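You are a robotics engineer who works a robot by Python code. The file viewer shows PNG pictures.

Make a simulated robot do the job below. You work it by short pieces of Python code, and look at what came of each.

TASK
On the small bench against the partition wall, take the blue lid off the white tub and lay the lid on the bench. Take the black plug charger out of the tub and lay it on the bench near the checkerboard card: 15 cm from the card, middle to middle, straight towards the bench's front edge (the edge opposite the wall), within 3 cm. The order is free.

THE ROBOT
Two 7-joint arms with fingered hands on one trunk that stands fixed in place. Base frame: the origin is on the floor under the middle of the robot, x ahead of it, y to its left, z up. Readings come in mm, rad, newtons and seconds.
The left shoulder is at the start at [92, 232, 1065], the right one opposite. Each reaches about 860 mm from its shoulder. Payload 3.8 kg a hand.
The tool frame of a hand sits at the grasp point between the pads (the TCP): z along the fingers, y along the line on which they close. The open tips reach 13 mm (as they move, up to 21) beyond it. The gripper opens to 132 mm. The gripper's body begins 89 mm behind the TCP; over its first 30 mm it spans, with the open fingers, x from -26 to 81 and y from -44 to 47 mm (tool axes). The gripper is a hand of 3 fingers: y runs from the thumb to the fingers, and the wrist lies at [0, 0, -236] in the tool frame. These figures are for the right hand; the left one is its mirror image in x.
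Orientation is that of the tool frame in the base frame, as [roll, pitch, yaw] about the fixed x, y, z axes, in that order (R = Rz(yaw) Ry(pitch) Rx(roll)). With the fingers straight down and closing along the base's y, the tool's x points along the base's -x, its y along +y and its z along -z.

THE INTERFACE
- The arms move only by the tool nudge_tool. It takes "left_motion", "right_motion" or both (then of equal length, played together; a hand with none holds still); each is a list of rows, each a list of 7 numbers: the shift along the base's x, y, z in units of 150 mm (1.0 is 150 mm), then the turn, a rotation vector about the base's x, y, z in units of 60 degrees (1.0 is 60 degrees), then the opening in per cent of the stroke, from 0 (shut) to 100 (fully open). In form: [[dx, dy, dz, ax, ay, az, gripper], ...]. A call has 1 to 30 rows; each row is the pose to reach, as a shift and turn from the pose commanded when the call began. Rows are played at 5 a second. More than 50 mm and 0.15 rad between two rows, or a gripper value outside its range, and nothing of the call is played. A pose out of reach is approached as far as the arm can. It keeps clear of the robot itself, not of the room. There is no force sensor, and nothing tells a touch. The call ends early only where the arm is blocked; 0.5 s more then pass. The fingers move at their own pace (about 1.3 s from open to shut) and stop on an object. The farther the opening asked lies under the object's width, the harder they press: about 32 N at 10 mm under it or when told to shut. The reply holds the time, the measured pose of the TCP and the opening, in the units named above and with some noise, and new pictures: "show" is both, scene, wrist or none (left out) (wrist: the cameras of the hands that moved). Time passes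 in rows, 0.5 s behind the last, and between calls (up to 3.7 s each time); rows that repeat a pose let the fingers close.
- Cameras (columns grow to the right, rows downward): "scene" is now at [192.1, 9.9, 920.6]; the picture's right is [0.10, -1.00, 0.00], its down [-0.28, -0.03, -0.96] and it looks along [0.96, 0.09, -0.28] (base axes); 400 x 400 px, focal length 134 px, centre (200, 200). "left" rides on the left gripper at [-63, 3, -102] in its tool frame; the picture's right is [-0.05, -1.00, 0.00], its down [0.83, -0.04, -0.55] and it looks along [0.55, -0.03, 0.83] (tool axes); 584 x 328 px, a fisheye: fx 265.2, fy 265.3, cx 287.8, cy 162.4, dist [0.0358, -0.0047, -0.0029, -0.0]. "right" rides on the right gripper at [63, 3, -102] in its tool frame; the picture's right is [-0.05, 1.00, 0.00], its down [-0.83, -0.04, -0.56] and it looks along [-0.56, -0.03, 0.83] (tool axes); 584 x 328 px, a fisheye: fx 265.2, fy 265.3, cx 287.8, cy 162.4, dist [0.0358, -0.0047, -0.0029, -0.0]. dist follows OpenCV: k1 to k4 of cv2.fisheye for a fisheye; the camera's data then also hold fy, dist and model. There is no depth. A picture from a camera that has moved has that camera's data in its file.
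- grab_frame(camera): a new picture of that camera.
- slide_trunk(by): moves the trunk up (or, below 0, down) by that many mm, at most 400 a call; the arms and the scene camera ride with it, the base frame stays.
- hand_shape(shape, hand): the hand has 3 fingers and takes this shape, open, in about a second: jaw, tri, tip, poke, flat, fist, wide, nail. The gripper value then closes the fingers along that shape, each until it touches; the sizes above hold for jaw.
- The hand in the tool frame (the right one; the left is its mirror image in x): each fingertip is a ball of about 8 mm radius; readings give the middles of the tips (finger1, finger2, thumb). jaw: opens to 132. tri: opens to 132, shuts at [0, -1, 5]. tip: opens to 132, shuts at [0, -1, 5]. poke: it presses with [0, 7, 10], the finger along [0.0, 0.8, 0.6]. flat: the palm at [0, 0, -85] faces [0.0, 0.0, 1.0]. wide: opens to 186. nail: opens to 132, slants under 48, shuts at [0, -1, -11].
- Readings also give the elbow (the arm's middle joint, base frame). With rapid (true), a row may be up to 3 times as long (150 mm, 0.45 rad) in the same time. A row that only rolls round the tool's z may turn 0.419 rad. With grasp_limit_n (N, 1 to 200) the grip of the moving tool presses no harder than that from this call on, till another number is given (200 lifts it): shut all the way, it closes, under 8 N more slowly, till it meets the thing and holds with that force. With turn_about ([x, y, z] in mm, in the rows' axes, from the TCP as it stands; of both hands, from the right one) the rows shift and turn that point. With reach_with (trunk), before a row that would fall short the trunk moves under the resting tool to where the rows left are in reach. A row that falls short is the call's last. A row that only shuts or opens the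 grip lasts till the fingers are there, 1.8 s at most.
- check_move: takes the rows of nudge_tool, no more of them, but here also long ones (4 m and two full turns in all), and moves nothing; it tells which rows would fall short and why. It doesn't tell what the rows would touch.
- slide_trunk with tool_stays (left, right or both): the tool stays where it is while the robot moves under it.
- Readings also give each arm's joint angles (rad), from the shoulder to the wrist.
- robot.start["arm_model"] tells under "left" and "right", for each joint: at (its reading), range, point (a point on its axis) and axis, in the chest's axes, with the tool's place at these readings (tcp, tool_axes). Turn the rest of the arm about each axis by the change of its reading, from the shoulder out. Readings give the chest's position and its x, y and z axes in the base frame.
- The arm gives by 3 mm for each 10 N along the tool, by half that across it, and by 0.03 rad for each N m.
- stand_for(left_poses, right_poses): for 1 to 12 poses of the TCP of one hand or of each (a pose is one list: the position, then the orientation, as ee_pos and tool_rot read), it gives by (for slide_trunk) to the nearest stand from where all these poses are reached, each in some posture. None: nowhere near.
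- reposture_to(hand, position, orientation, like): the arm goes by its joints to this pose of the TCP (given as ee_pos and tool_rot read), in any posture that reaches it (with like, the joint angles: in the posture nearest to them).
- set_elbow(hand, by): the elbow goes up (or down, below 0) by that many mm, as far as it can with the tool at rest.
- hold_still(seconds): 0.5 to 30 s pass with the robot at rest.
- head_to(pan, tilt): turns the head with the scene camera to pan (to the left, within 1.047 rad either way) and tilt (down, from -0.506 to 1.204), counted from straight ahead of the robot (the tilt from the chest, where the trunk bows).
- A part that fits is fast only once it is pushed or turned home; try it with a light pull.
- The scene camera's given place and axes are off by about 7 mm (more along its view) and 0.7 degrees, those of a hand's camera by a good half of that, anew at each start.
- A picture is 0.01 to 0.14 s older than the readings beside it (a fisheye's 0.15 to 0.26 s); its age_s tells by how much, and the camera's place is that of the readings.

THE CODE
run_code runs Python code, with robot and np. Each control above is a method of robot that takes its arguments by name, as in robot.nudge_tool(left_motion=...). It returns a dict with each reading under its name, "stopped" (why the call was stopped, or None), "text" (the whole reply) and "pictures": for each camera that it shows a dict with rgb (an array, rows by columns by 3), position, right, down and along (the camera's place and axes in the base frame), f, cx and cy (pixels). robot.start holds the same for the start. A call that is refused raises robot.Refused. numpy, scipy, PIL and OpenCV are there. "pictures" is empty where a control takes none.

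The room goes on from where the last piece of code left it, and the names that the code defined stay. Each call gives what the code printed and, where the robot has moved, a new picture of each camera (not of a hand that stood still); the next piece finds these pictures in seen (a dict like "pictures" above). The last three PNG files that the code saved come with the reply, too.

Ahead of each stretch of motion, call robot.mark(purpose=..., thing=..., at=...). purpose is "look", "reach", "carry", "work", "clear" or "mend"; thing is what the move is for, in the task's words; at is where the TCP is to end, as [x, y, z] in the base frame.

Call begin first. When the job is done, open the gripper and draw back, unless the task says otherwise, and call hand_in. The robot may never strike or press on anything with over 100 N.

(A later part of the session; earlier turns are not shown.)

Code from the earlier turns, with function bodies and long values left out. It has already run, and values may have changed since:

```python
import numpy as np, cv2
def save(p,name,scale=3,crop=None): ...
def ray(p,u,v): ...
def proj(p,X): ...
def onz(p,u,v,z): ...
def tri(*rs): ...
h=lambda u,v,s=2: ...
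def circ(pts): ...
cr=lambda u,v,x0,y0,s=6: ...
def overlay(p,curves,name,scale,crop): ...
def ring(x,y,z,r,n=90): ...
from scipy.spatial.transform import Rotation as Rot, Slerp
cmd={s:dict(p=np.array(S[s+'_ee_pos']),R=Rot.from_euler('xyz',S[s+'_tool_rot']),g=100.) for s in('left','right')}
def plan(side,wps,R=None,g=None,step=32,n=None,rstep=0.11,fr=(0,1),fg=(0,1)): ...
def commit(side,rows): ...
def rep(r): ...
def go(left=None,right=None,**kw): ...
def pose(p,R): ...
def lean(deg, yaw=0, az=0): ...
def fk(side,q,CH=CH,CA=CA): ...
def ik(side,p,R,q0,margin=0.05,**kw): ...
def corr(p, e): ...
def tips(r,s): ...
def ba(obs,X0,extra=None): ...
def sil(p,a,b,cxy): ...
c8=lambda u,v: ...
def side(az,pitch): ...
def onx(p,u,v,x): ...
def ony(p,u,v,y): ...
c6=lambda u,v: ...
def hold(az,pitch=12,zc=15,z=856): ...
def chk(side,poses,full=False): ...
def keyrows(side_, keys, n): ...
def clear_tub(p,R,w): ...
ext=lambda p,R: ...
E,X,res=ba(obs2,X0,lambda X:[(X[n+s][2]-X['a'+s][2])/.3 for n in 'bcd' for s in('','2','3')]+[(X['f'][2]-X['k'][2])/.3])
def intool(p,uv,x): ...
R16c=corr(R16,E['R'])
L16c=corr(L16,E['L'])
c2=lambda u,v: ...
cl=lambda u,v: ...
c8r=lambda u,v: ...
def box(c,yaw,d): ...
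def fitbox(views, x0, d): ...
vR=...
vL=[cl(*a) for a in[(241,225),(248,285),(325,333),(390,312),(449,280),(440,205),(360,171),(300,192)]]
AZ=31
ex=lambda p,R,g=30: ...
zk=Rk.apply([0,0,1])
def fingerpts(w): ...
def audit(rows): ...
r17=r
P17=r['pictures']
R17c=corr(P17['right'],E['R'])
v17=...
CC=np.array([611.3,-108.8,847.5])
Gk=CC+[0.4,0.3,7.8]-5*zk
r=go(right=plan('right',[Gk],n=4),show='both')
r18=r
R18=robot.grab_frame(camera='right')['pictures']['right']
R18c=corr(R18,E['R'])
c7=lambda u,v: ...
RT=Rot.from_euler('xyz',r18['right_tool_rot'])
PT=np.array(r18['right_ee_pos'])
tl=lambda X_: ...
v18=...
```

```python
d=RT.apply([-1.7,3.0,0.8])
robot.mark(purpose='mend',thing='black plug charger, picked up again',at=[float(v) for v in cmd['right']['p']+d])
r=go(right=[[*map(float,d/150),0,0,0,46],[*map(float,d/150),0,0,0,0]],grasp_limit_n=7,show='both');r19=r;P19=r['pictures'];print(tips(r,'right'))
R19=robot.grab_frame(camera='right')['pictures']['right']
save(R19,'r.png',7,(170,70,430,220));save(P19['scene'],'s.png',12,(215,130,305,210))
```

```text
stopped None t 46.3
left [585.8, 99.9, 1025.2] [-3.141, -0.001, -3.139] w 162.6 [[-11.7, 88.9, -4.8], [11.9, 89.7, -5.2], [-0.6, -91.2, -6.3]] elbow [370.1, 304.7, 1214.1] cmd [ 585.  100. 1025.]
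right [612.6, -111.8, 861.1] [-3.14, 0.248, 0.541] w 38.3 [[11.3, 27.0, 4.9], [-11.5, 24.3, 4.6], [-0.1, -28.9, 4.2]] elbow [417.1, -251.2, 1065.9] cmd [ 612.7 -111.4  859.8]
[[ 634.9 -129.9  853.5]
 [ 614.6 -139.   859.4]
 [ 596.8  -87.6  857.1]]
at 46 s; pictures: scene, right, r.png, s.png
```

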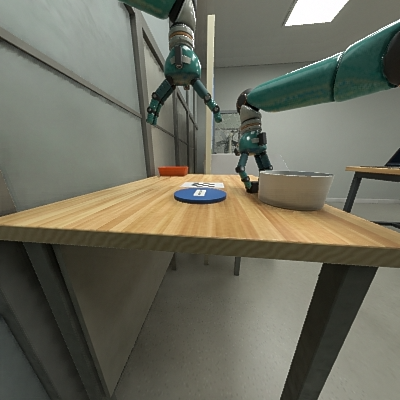

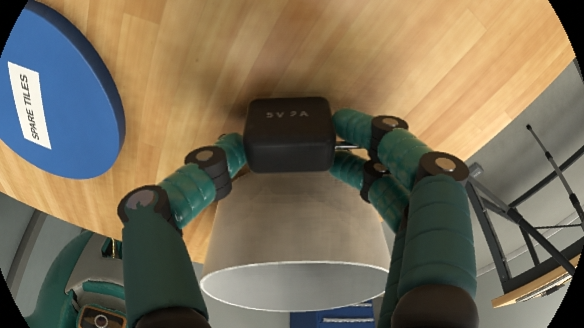

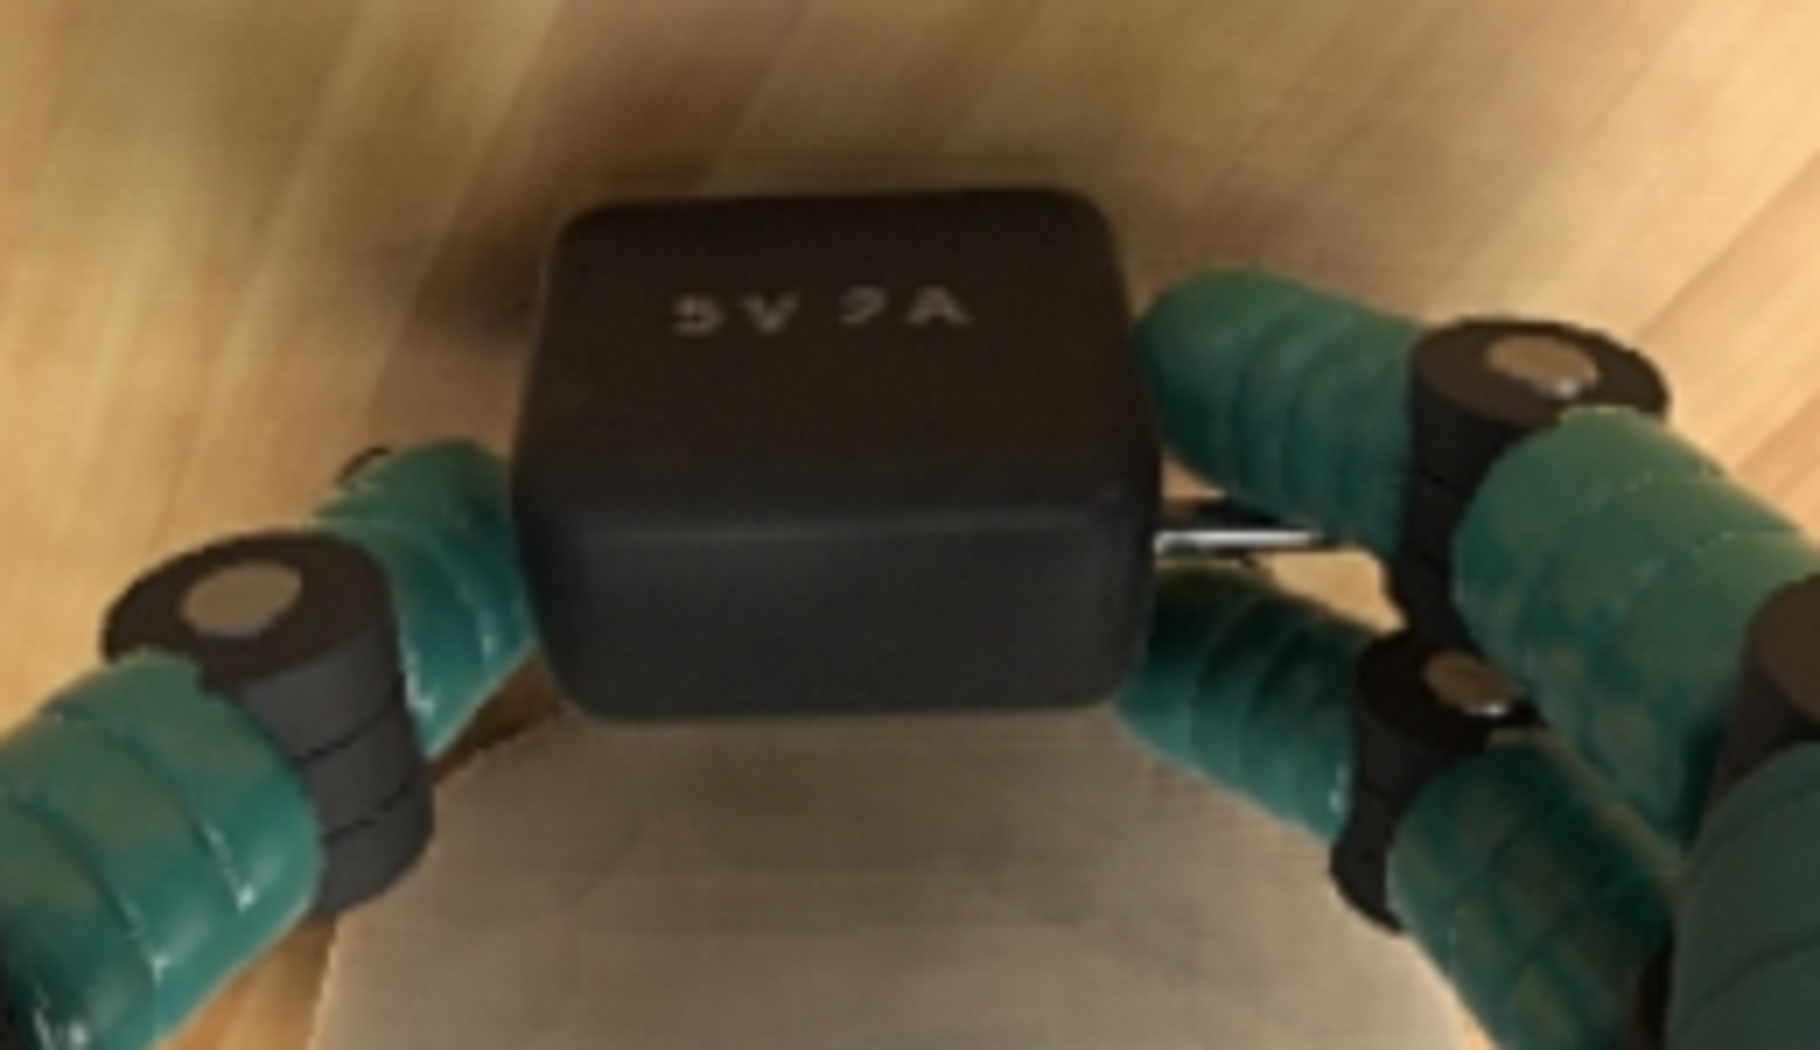

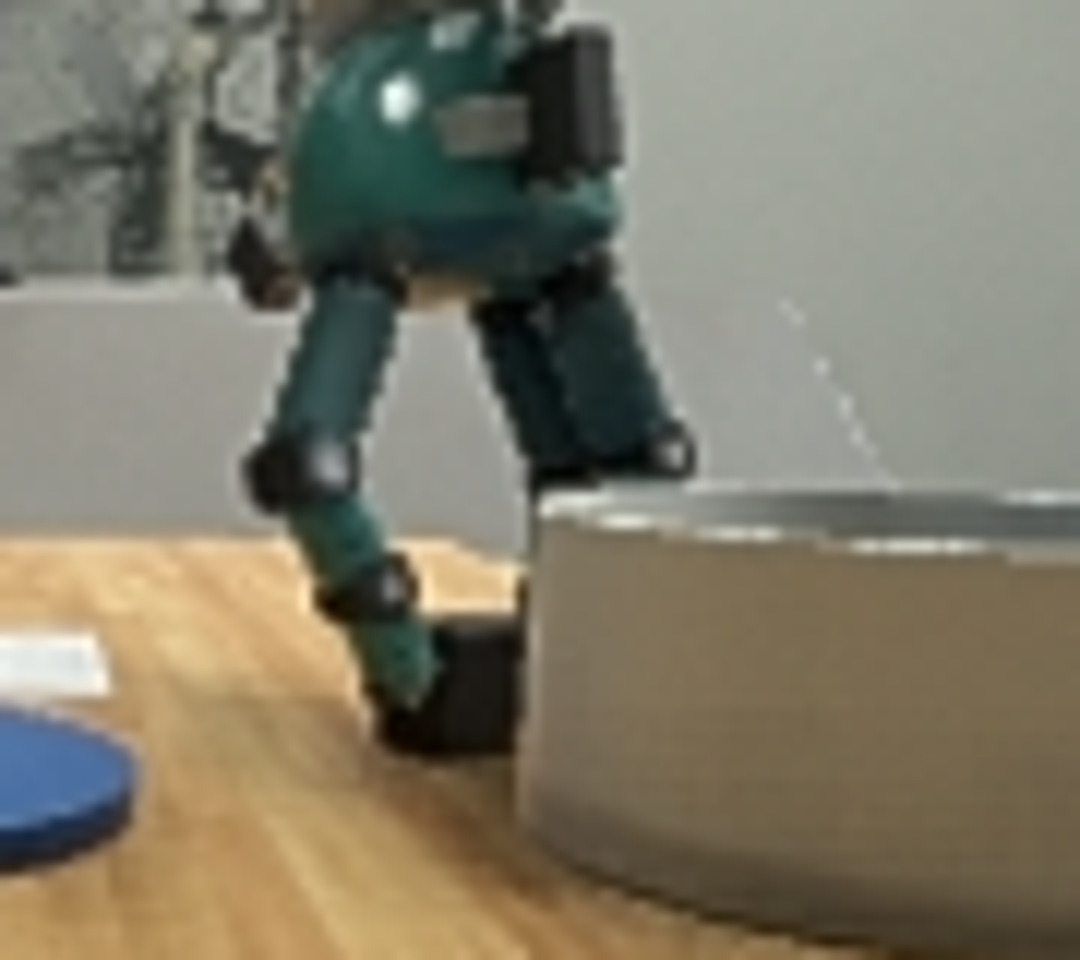

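```python
RT=Rot.from_euler('xyz',r19['right_tool_rot']);PT=np.array(r19['right_ee_pos'])
ZB=829.5
Cw=np.array([611.8,-109.8,ZB+17.75]);ct=RT.inv().apply(Cw-PT)
corn=np.array([[a,b,c_] for a in(-1,1) for b in(-1,1) for c_ in(-1,1)])*(np.array([43,24,35.5])/2-3)
corn_t=RT.inv().apply(Cw+Rot.from_euler('z',-60,degrees=True).apply(corn)-PT)
tip_t=np.array(r19['right_fingertips'])
def lowest(R): return R.apply(corn_t)[:,2].min()-3,R.apply(tip_t)[:,2].min()-8
AZf,PIf=15,38
nf=np.array([np.cos(np.radians(AZf)),np.sin(np.radians(AZf))]);af=np.array([nf[1],-nf[0]])
TGT=np.array([738.2,-89.5]);Cf=TGT-4.5*af+6.0*nf
print(ct,Cf,[np.round(lowest(side(AZf,p)),1) for p in(50,44,38,34)])
n=16;rows=[];c=cmd['right']
for i in range(1,n+1):
    t=max(0,(i-1)/(n-1));s=0.35*t+0.65*(3*t*t-2*t**3)
    R=side(AZ+(AZf-AZ)*s,104+(PIf-104)*np.clip((s-.08)/.92,0,1))
    cxy=Cw[:2]+(Cf-Cw[:2])*s;gap=np.interp(i,[1,3,12,16],[5,9,9,4.5])
    p=np.r_[cxy-R.apply(ct)[:2],ZB+gap-min(lowest(R))]
    rows.append(ex(p,R,0))
A=np.array(rows);print(np.linalg.norm(np.diff(A[:,:3],axis=0),axis=1).max()*150,np.linalg.norm(np.diff(A[:,3:6],axis=0),axis=1).max()*np.pi/3)
audit([w[:6]+[21] for w in rows]);ck=robot.check_move(right_motion=rows)['text'];print(ck)
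if ck.startswith('every'):
    robot.mark(purpose='carry',thing='black plug charger',at=[float(v) for v in p-[0,0,4.5]])
    r=go(right=rows,show='both');r20=r;P20=r['pictures'];print(tips(r,'right'))
    R20=robot.grab_frame(camera='right')['pictures']['right']
    save(R20,'r.png',7,(170,70,430,220));save(P20['scene'],'s.png',12,(215,130,305,210))
```

```text
[ 3.7 -2.1 13.3] [742.8 -83.6] [array([-27. , -18.9]), array([-25. , -19.5]), array([-22.7, -19.9]), array([-21.1, -20.1])]
10.4561035142197 0.11319992826146397
[ 612.5 -111.8  866.2] 21 [20.6, 850.4]
[ 616.7 -111.   868.2] 21 [24.4, 852.4]
[ 622.8 -109.8  870.2] 21 [30.1, 854.4]
[ 629.6 -108.7  870.7] 21 [36.8, 855.7]
[ 637.7 -107.4  871.2] 21 [44.6, 857.2]
[ 646.6 -105.9  871.4] 21 [52.7, 858.3]
[ 656.2 -104.3  871.4] 21 [58.6, 857.0]
[ 666.3 -102.5  871. ] 21 [58.4, 855.5]
[ 676.6 -100.5  870.3] 21 [51.8, 853.6]
[686.7 -98.5 869.2] 21 [45.4, 851.5]
[696.6 -96.5 867.9] 21 [40.4, 849.3]
[705.9 -94.5 866.4] 21 [38.1, 847.1]
[714.2 -92.7 863.7] 21 [29.2, 843.9]
[721.4 -91.1 861.1] 21 [23.5, 841.0]
[727.1 -89.8 858.7] 21 [22.7, 838.3]
[731.  -89.  856.7] 21 [24.7, 836.2]
every row is in reach
right fingertips at the last pose, as now bent (base frame): [[748.0, -112.0, 863.0], [733.0, -114.0, 844.0], [726.0, -60.0, 854.0]]
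stopped None t 50.1
left [585.8, 99.9, 1025.2] [-3.141, -0.001, -3.139] w 162.6 [[-11.7, 88.9, -4.8], [11.9, 89.7, -5.2], [-0.6, -91.2, -6.3]] elbow [370.1, 304.7, 1214.1] cmd [ 585.  100. 1025.]
right [729.7, -90.2, 855.5] [3.139, -0.904, 0.269] w 38.0 [[11.3, 27.0, 4.9], [-11.5, 24.3, 4.6], [-0.1, -28.9, 4.2]] elbow [376.4, -380.3, 1003.2] cmd [731.  -89.  856.7]
[[ 747.3 -113.4  861.4]
 [ 732.7 -114.6  843.7]
 [ 725.2  -61.5  852.8]]
at 50 s; pictures: scene, right, r.png, s.png
```

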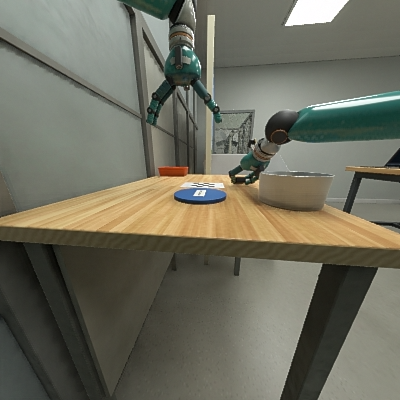

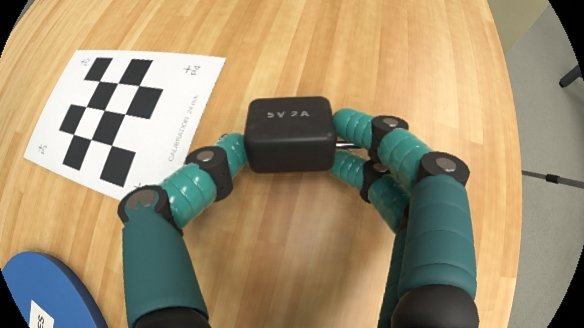

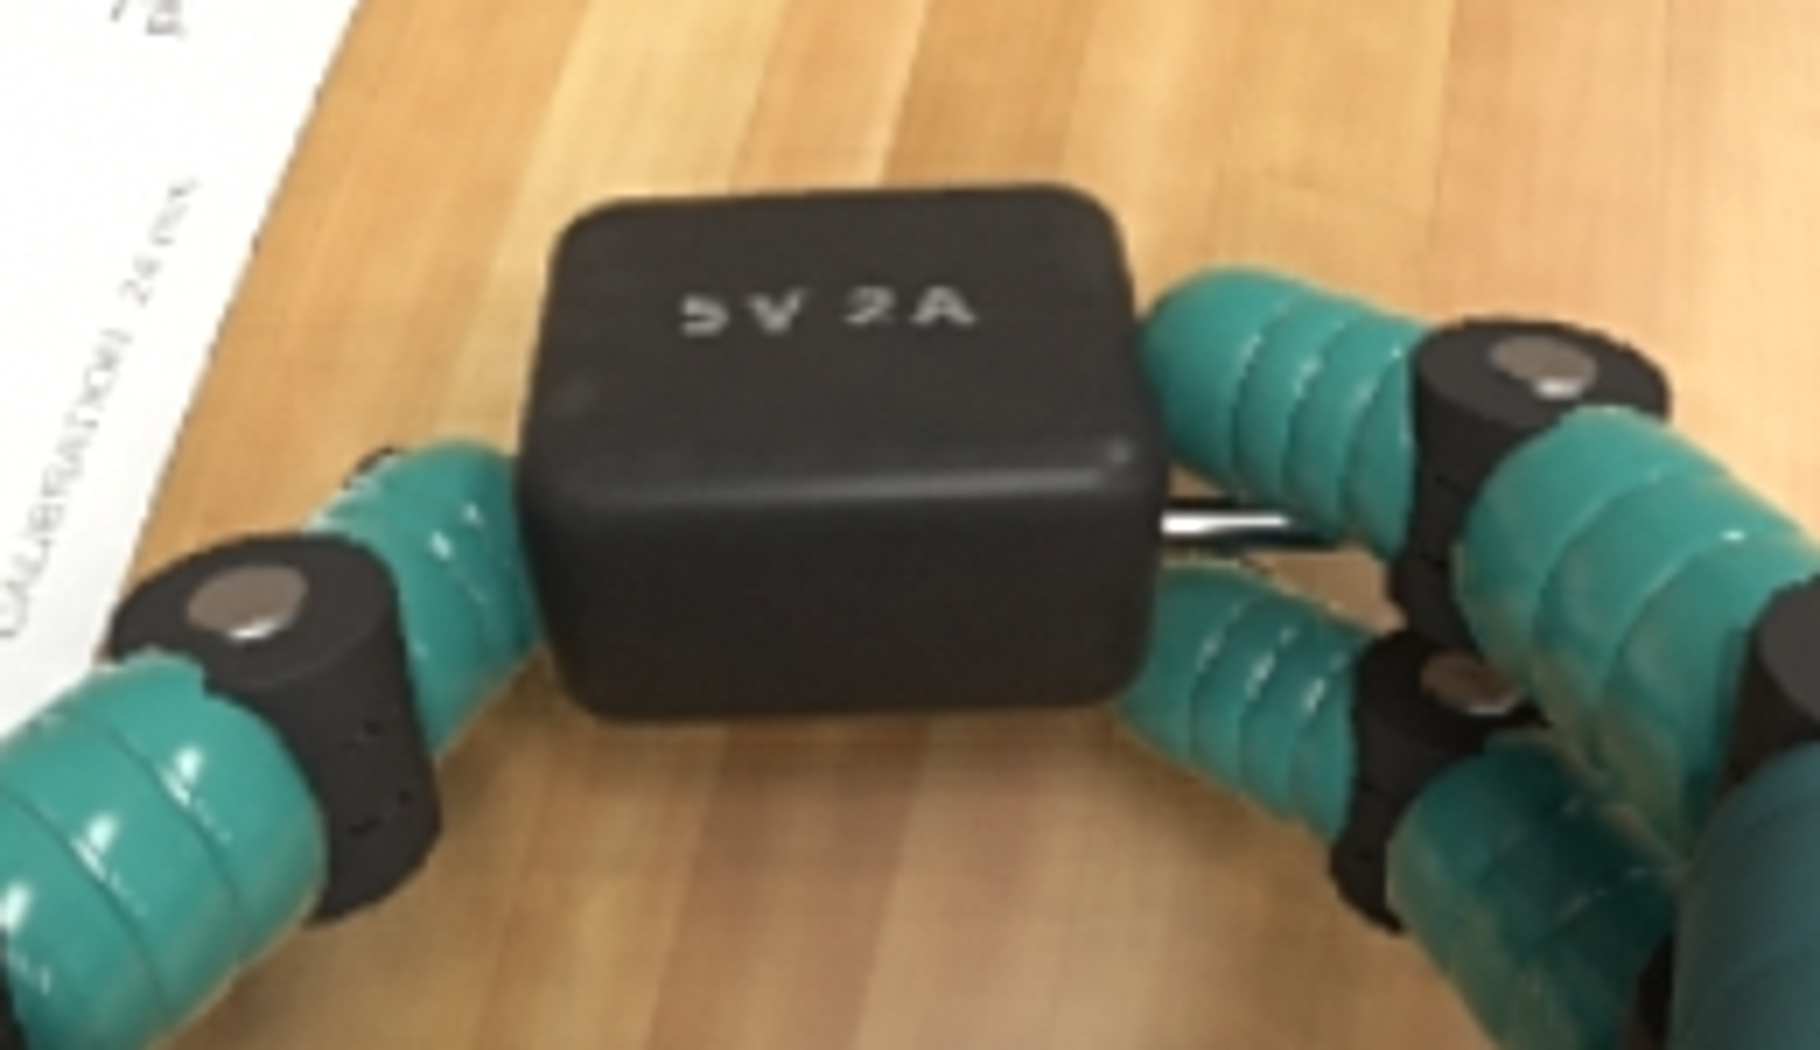

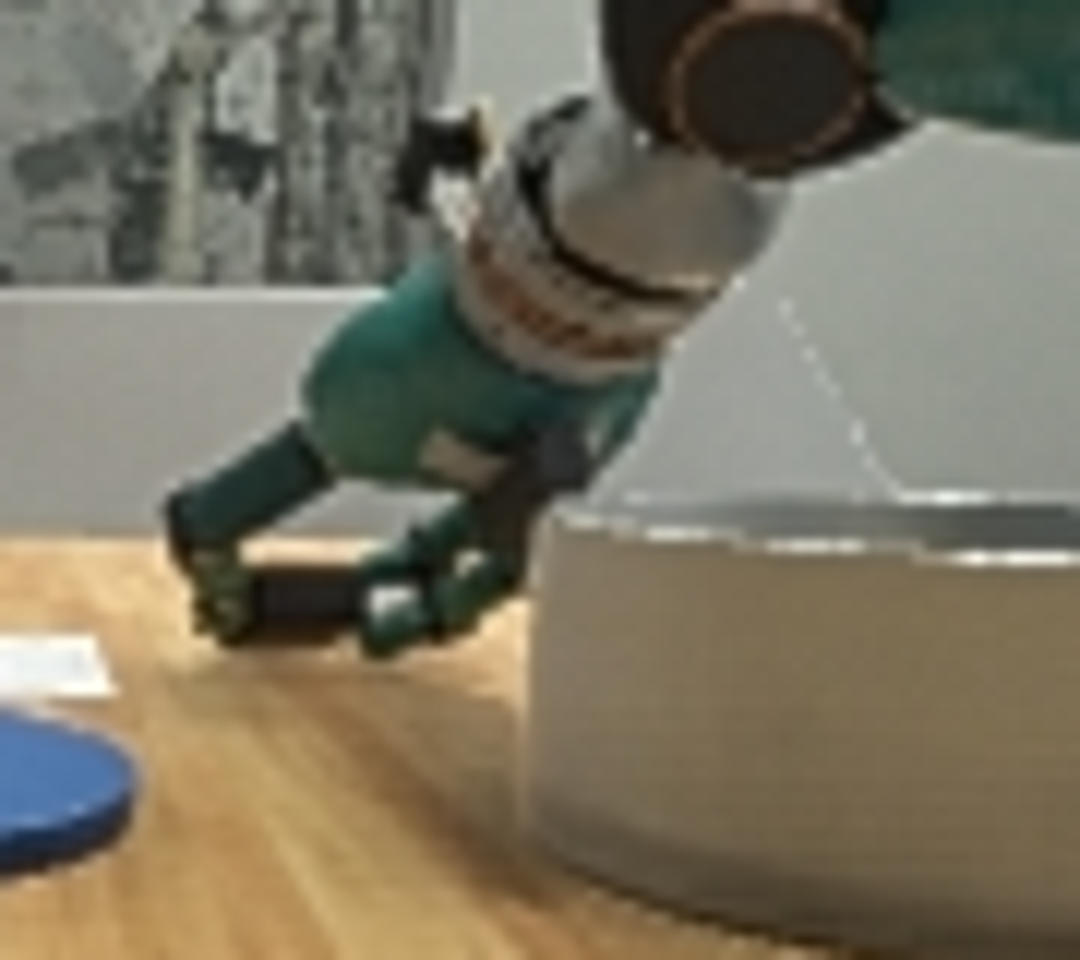

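```python
R20c=corr(R20,E['R'])
cc=[onz(R20c,*uv,830) for uv in[(76.5,50),(226,57.5),(24,156.5)]];print(cc,'card mid',(cc[1]+cc[2])/2)
robot.mark(purpose='carry',thing='black plug charger',at=[731,-89,852.5])
rows=[[0,0,-2.2/150,0,0,0,0],[0,0,-4.2/150,0,0,0,0],[0,0,-4.2/150,0,0,0,0]]+[[0,0,-4.2/150,0,0,0,g] for g in(28,56)]
r=go(right=rows,show='both');r21=r;P21=r['pictures'];print(tips(r,'right'))
R21=robot.grab_frame(camera='right')['pictures']['right']
save(R21,'r.png',5,(140,50,460,220));save(P21['scene'],'s.png',12,(215,130,305,210))
```

```text
[array([797.3, 145.9, 830. ]), array([796.5, -25.1, 830. ]), array([682.9, 143.4, 830. ])] card mid [739.7  59.2 830. ]
stopped None t 52.8
left [585.8, 99.9, 1025.3] [-3.141, 0.001, -3.139] w 162.6 [[-11.7, 88.9, -4.8], [11.9, 89.7, -5.2], [-0.6, -91.2, -6.3]] elbow [370.1, 304.7, 1214.1] cmd [ 585.  100. 1025.]
right [731.9, -90.9, 852.5] [3.137, -0.904, 0.269] w 106.9 [[12.4, 59.2, 5.7], [-11.8, 60.9, 5.0], [-0.5, -60.1, 4.2]] elbow [377.6, -382.0, 1001.1] cmd [731.  -89.  852.5]
[[ 759.1 -144.8  858.9]
 [ 744.6 -150.6  840.3]
 [ 719.   -32.1  849.3]]
at 53 s; pictures: scene, right, r.png, s.png
```

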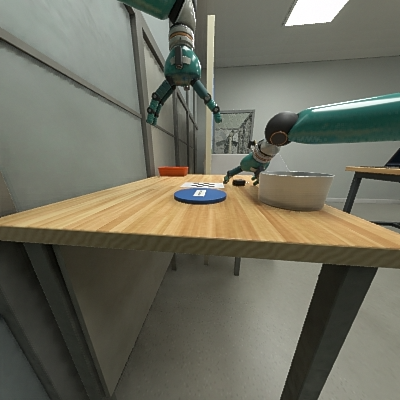

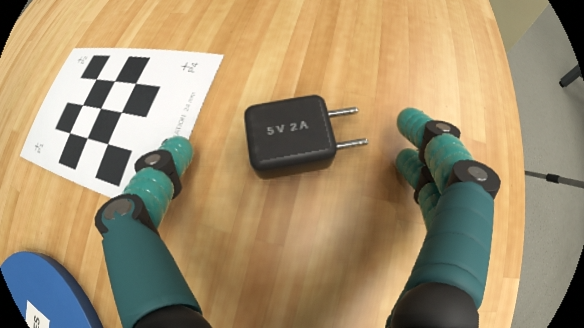

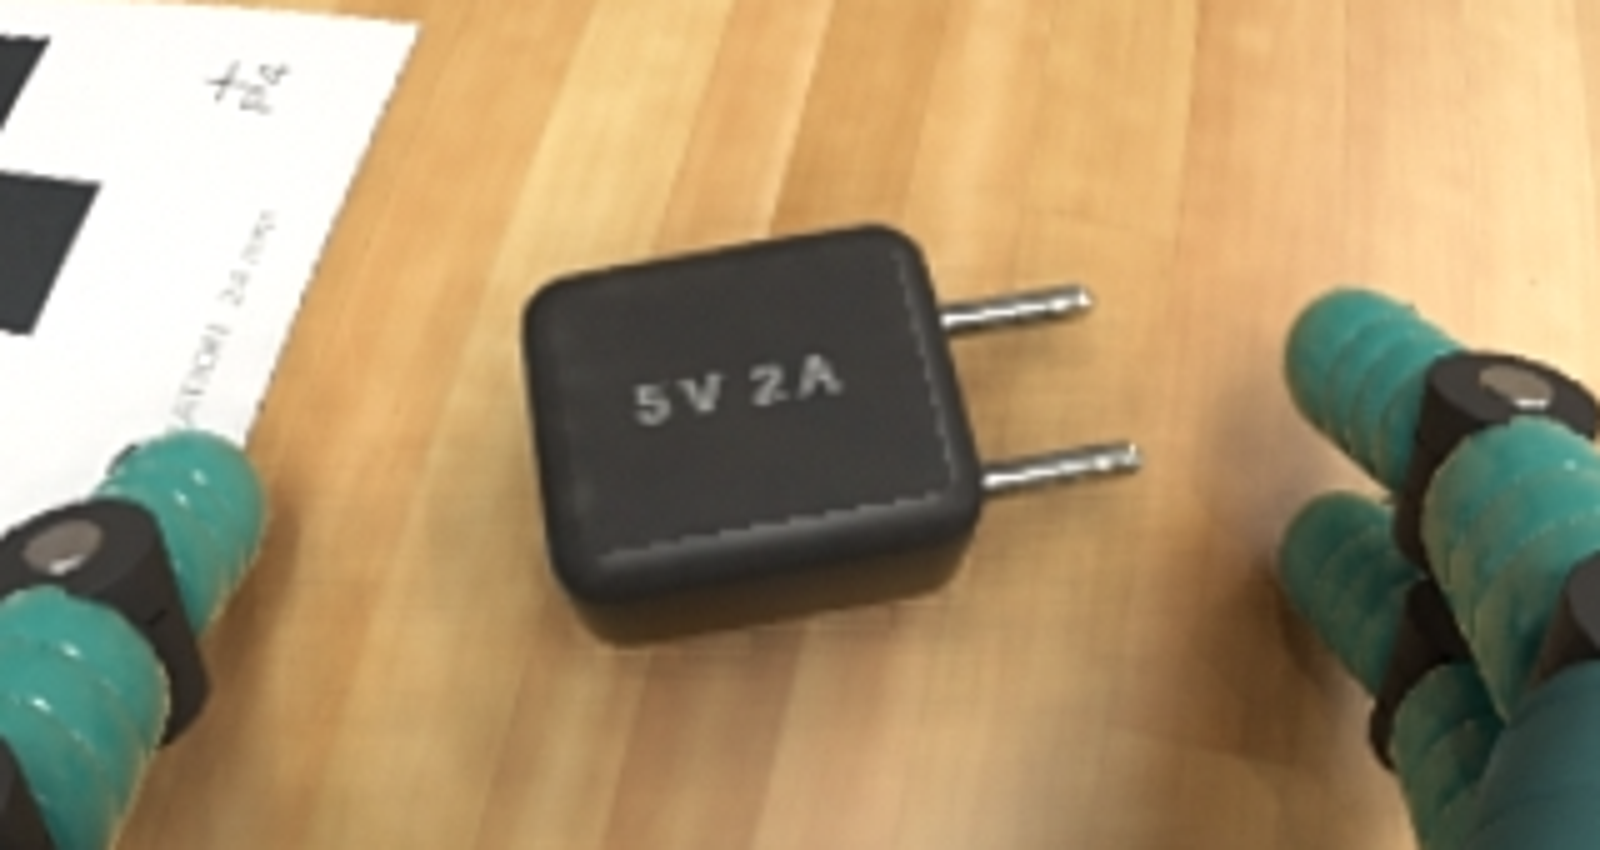

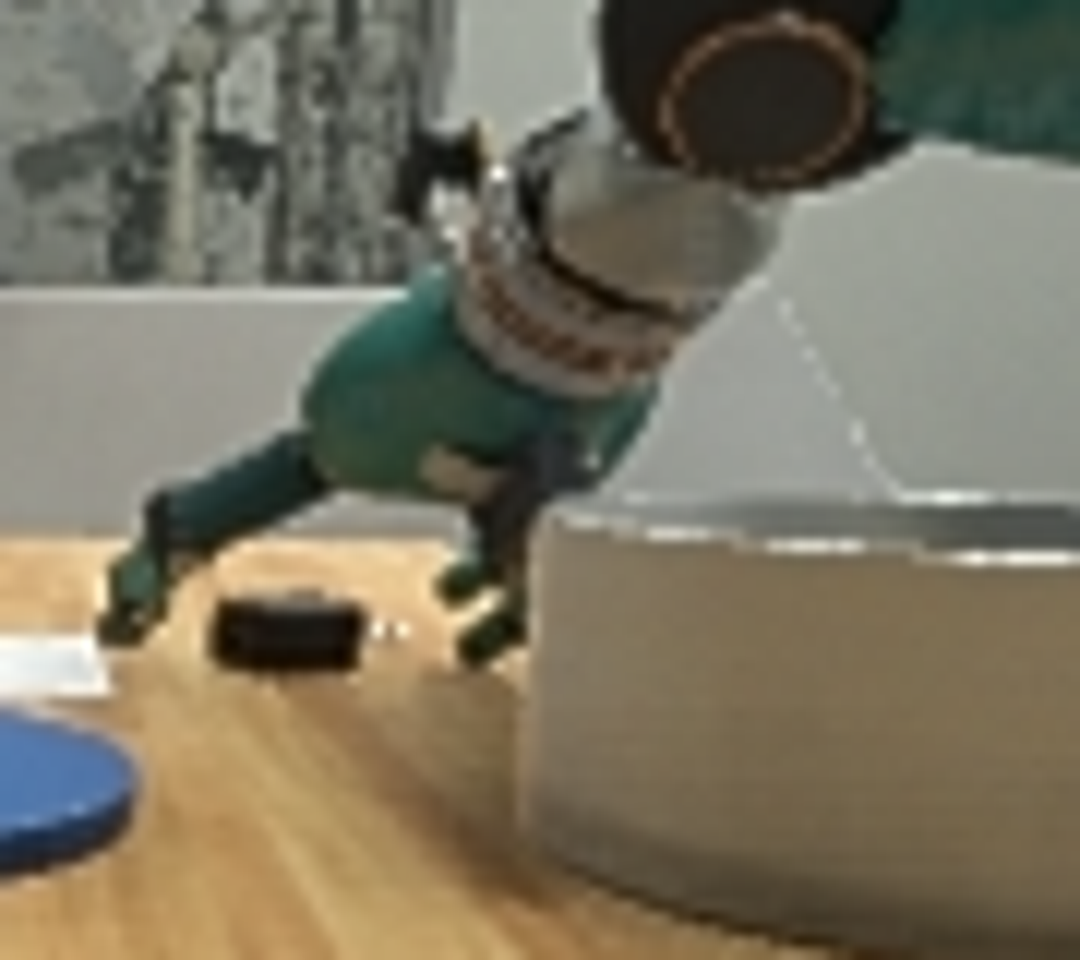

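```python
R21c=corr(R21,E['R']);print('charger',onz(R21c,*cr(740,388,140,50,5),853.5),'pins',onz(R21c,*cr(1092,298,140,50,5),841.5),onz(R21c,*cr(1138,457,140,50,5),841.5))
rows=plan('right',[[727,-91,900],[690,-115,985]],R=side(15,58),g=70,fr=(.25,1),fg=(.3,1),step=28)
audit(rows);ck=robot.check_move(right_motion=rows)['text'];print(ck)
robot.mark(purpose='clear',thing='black plug charger',at=[690,-115,985])
r=go(right=rows,show='both');r22=r;P22=r['pictures']
R22=robot.grab_frame(camera='right')['pictures']['right'];L22=robot.grab_frame(camera='left')['pictures']['left']
save(R22,'r.png',3);save(L22,'l.png',2);save(P22['scene'],'s.png',6,(150,130,350,230))
```

```text
charger [738.9 -85.  853.5] pins [ 764.3 -118.4  841.5] [ 746.4 -125.8  841.5]
[730.6 -89.1 865.2] 56 [24.9, 844.6]
[728.8 -90.  885.7] 56 [33.8, 865.2]
[725.3 -92.  909.9] 58 [61.9, 889.6]
[717.9 -96.6 934.8] 62 [85.2, 914.9]
[ 707.5 -103.5  957.3] 65 [109.8, 938.0]
[ 697.  -110.4  974.8] 68 [123.3, 955.9]
[ 690. -115.  985.] 70 [125.2, 966.4]
every row is in reach
right fingertips at the last pose, as now bent (base frame): [[718.0, -170.0, 986.0], [698.0, -176.0, 974.0], [675.0, -56.0, 981.0]]
stopped None t 54.7
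left [585.7, 99.9, 1025.1] [-3.141, -0.001, -3.139] w 162.6 [[-11.7, 88.9, -4.8], [11.9, 89.7, -5.2], [-0.6, -91.2, -6.3]] elbow [370.5, 303.8, 1215.9] cmd [ 585.  100. 1025.]
right [689.2, -115.9, 986.1] [-3.138, -0.56, 0.264] w 131.0 [[12.3, 73.9, 5.9], [-12.5, 72.6, 5.9], [0.7, -74.1, 4.2]] elbow [384.7, -367.7, 1100.5] cmd [ 690. -115.  985.]
at 55 s; pictures: scene, right, r.png, l.png, s.png
```

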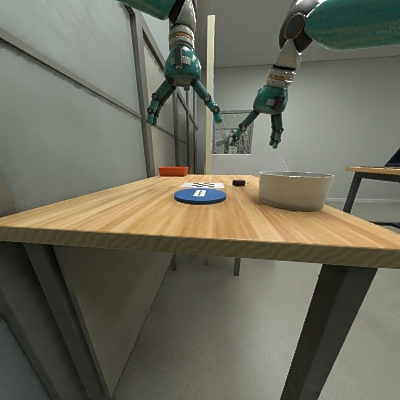

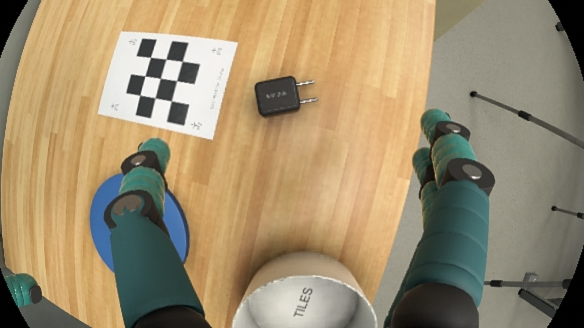

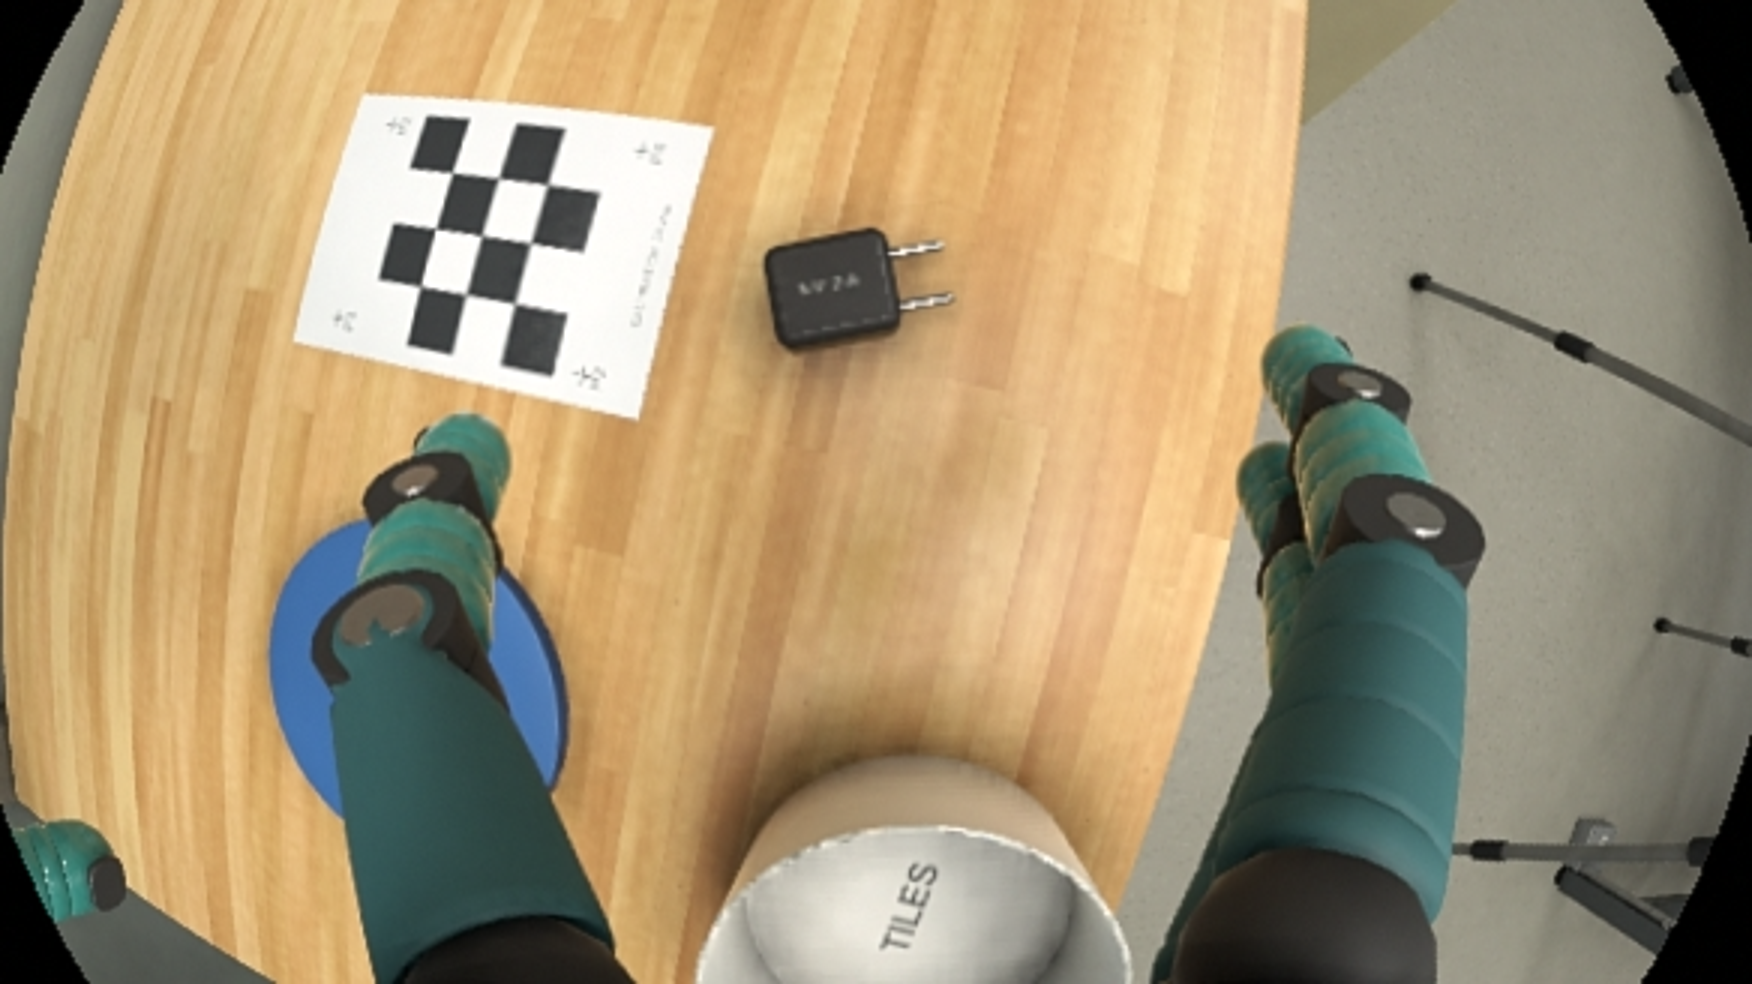

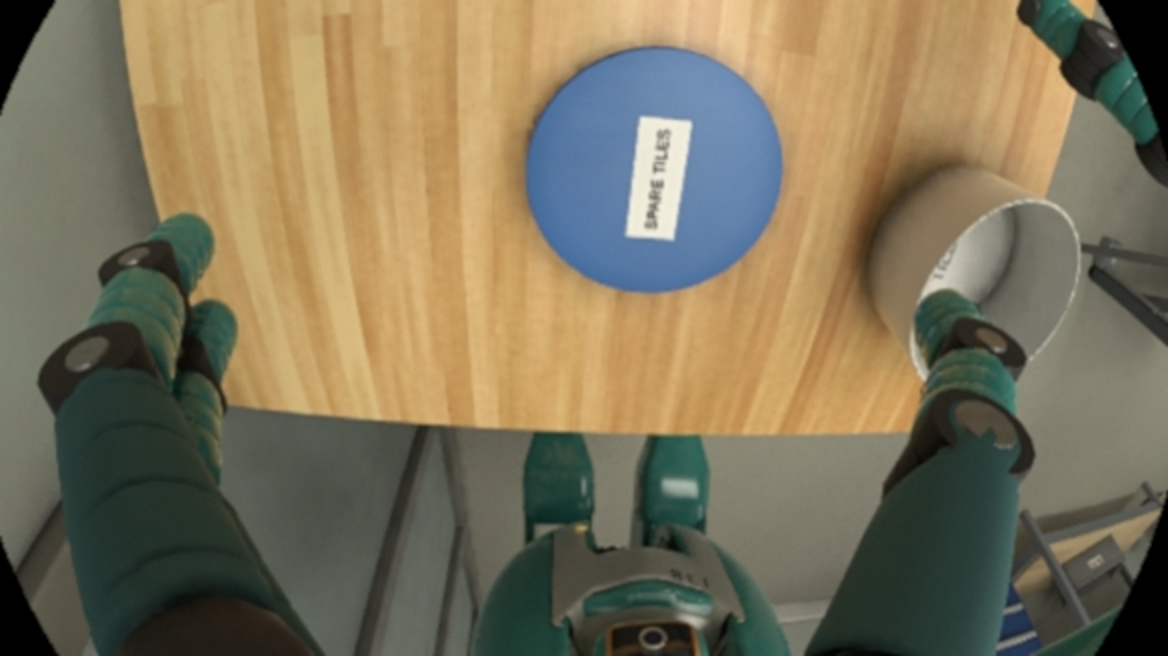

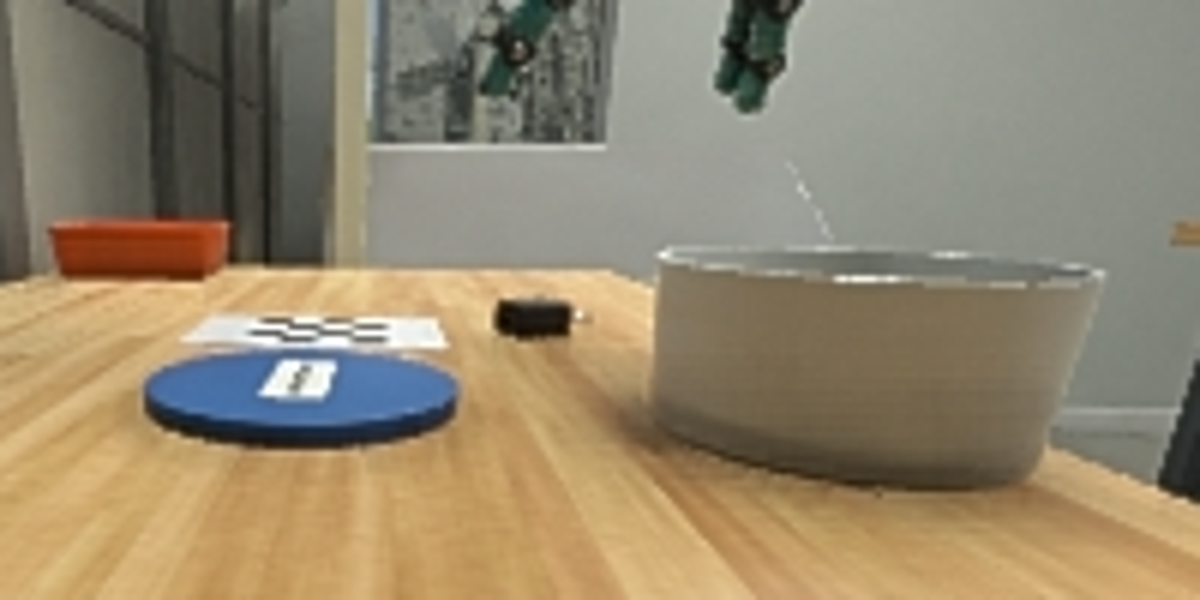

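```python
R22c=corr(R22,E['R']);h3=lambda u,v:h(u,v,3)
card=np.array([onz(R22c,*h3(*uv),830) for uv in[(363,94),(714,127),(639,420),(294,342)]]);cm=card.mean(0)
body=onz(R22c,*h3(829,284),853.5);e1,e2=onz(R22c,*h3(1305,40),829.5),onz(R22c,*h3(1130,890),829.5)
u=(e1-e2)[:2];u/=np.linalg.norm(u);nrm=np.array([u[1],-u[0]])
print('card',cm,'charger body',body,'towards front',(body-cm)[:2]@nrm,'sideways',(body-cm)[:2]@u)
t1,t2=onz(R22c,*h3(897,945),832),onz(R22c,*h3(925,870),832)
print('tub middle',(t1+t2)/2,'moved',np.linalg.norm(((t1+t2)/2)[:2]-[539.5,-161.5]),'turn',np.degrees(np.arctan2(*(t2-t1)[1::-1])))
```

```text
card [739.3  59.9 830. ] charger body [739.7 -85.5 853.5] towards front 145.33743791561443 sideways -0.07529845014025854
tub middle [ 521.9 -165.4  832. ] moved 18.05460724546758 turn -3.206966998884697
at 55 s; pictures: none, as the robot has not moved
```

Request:
hand_in()

```text
Handed in.
```

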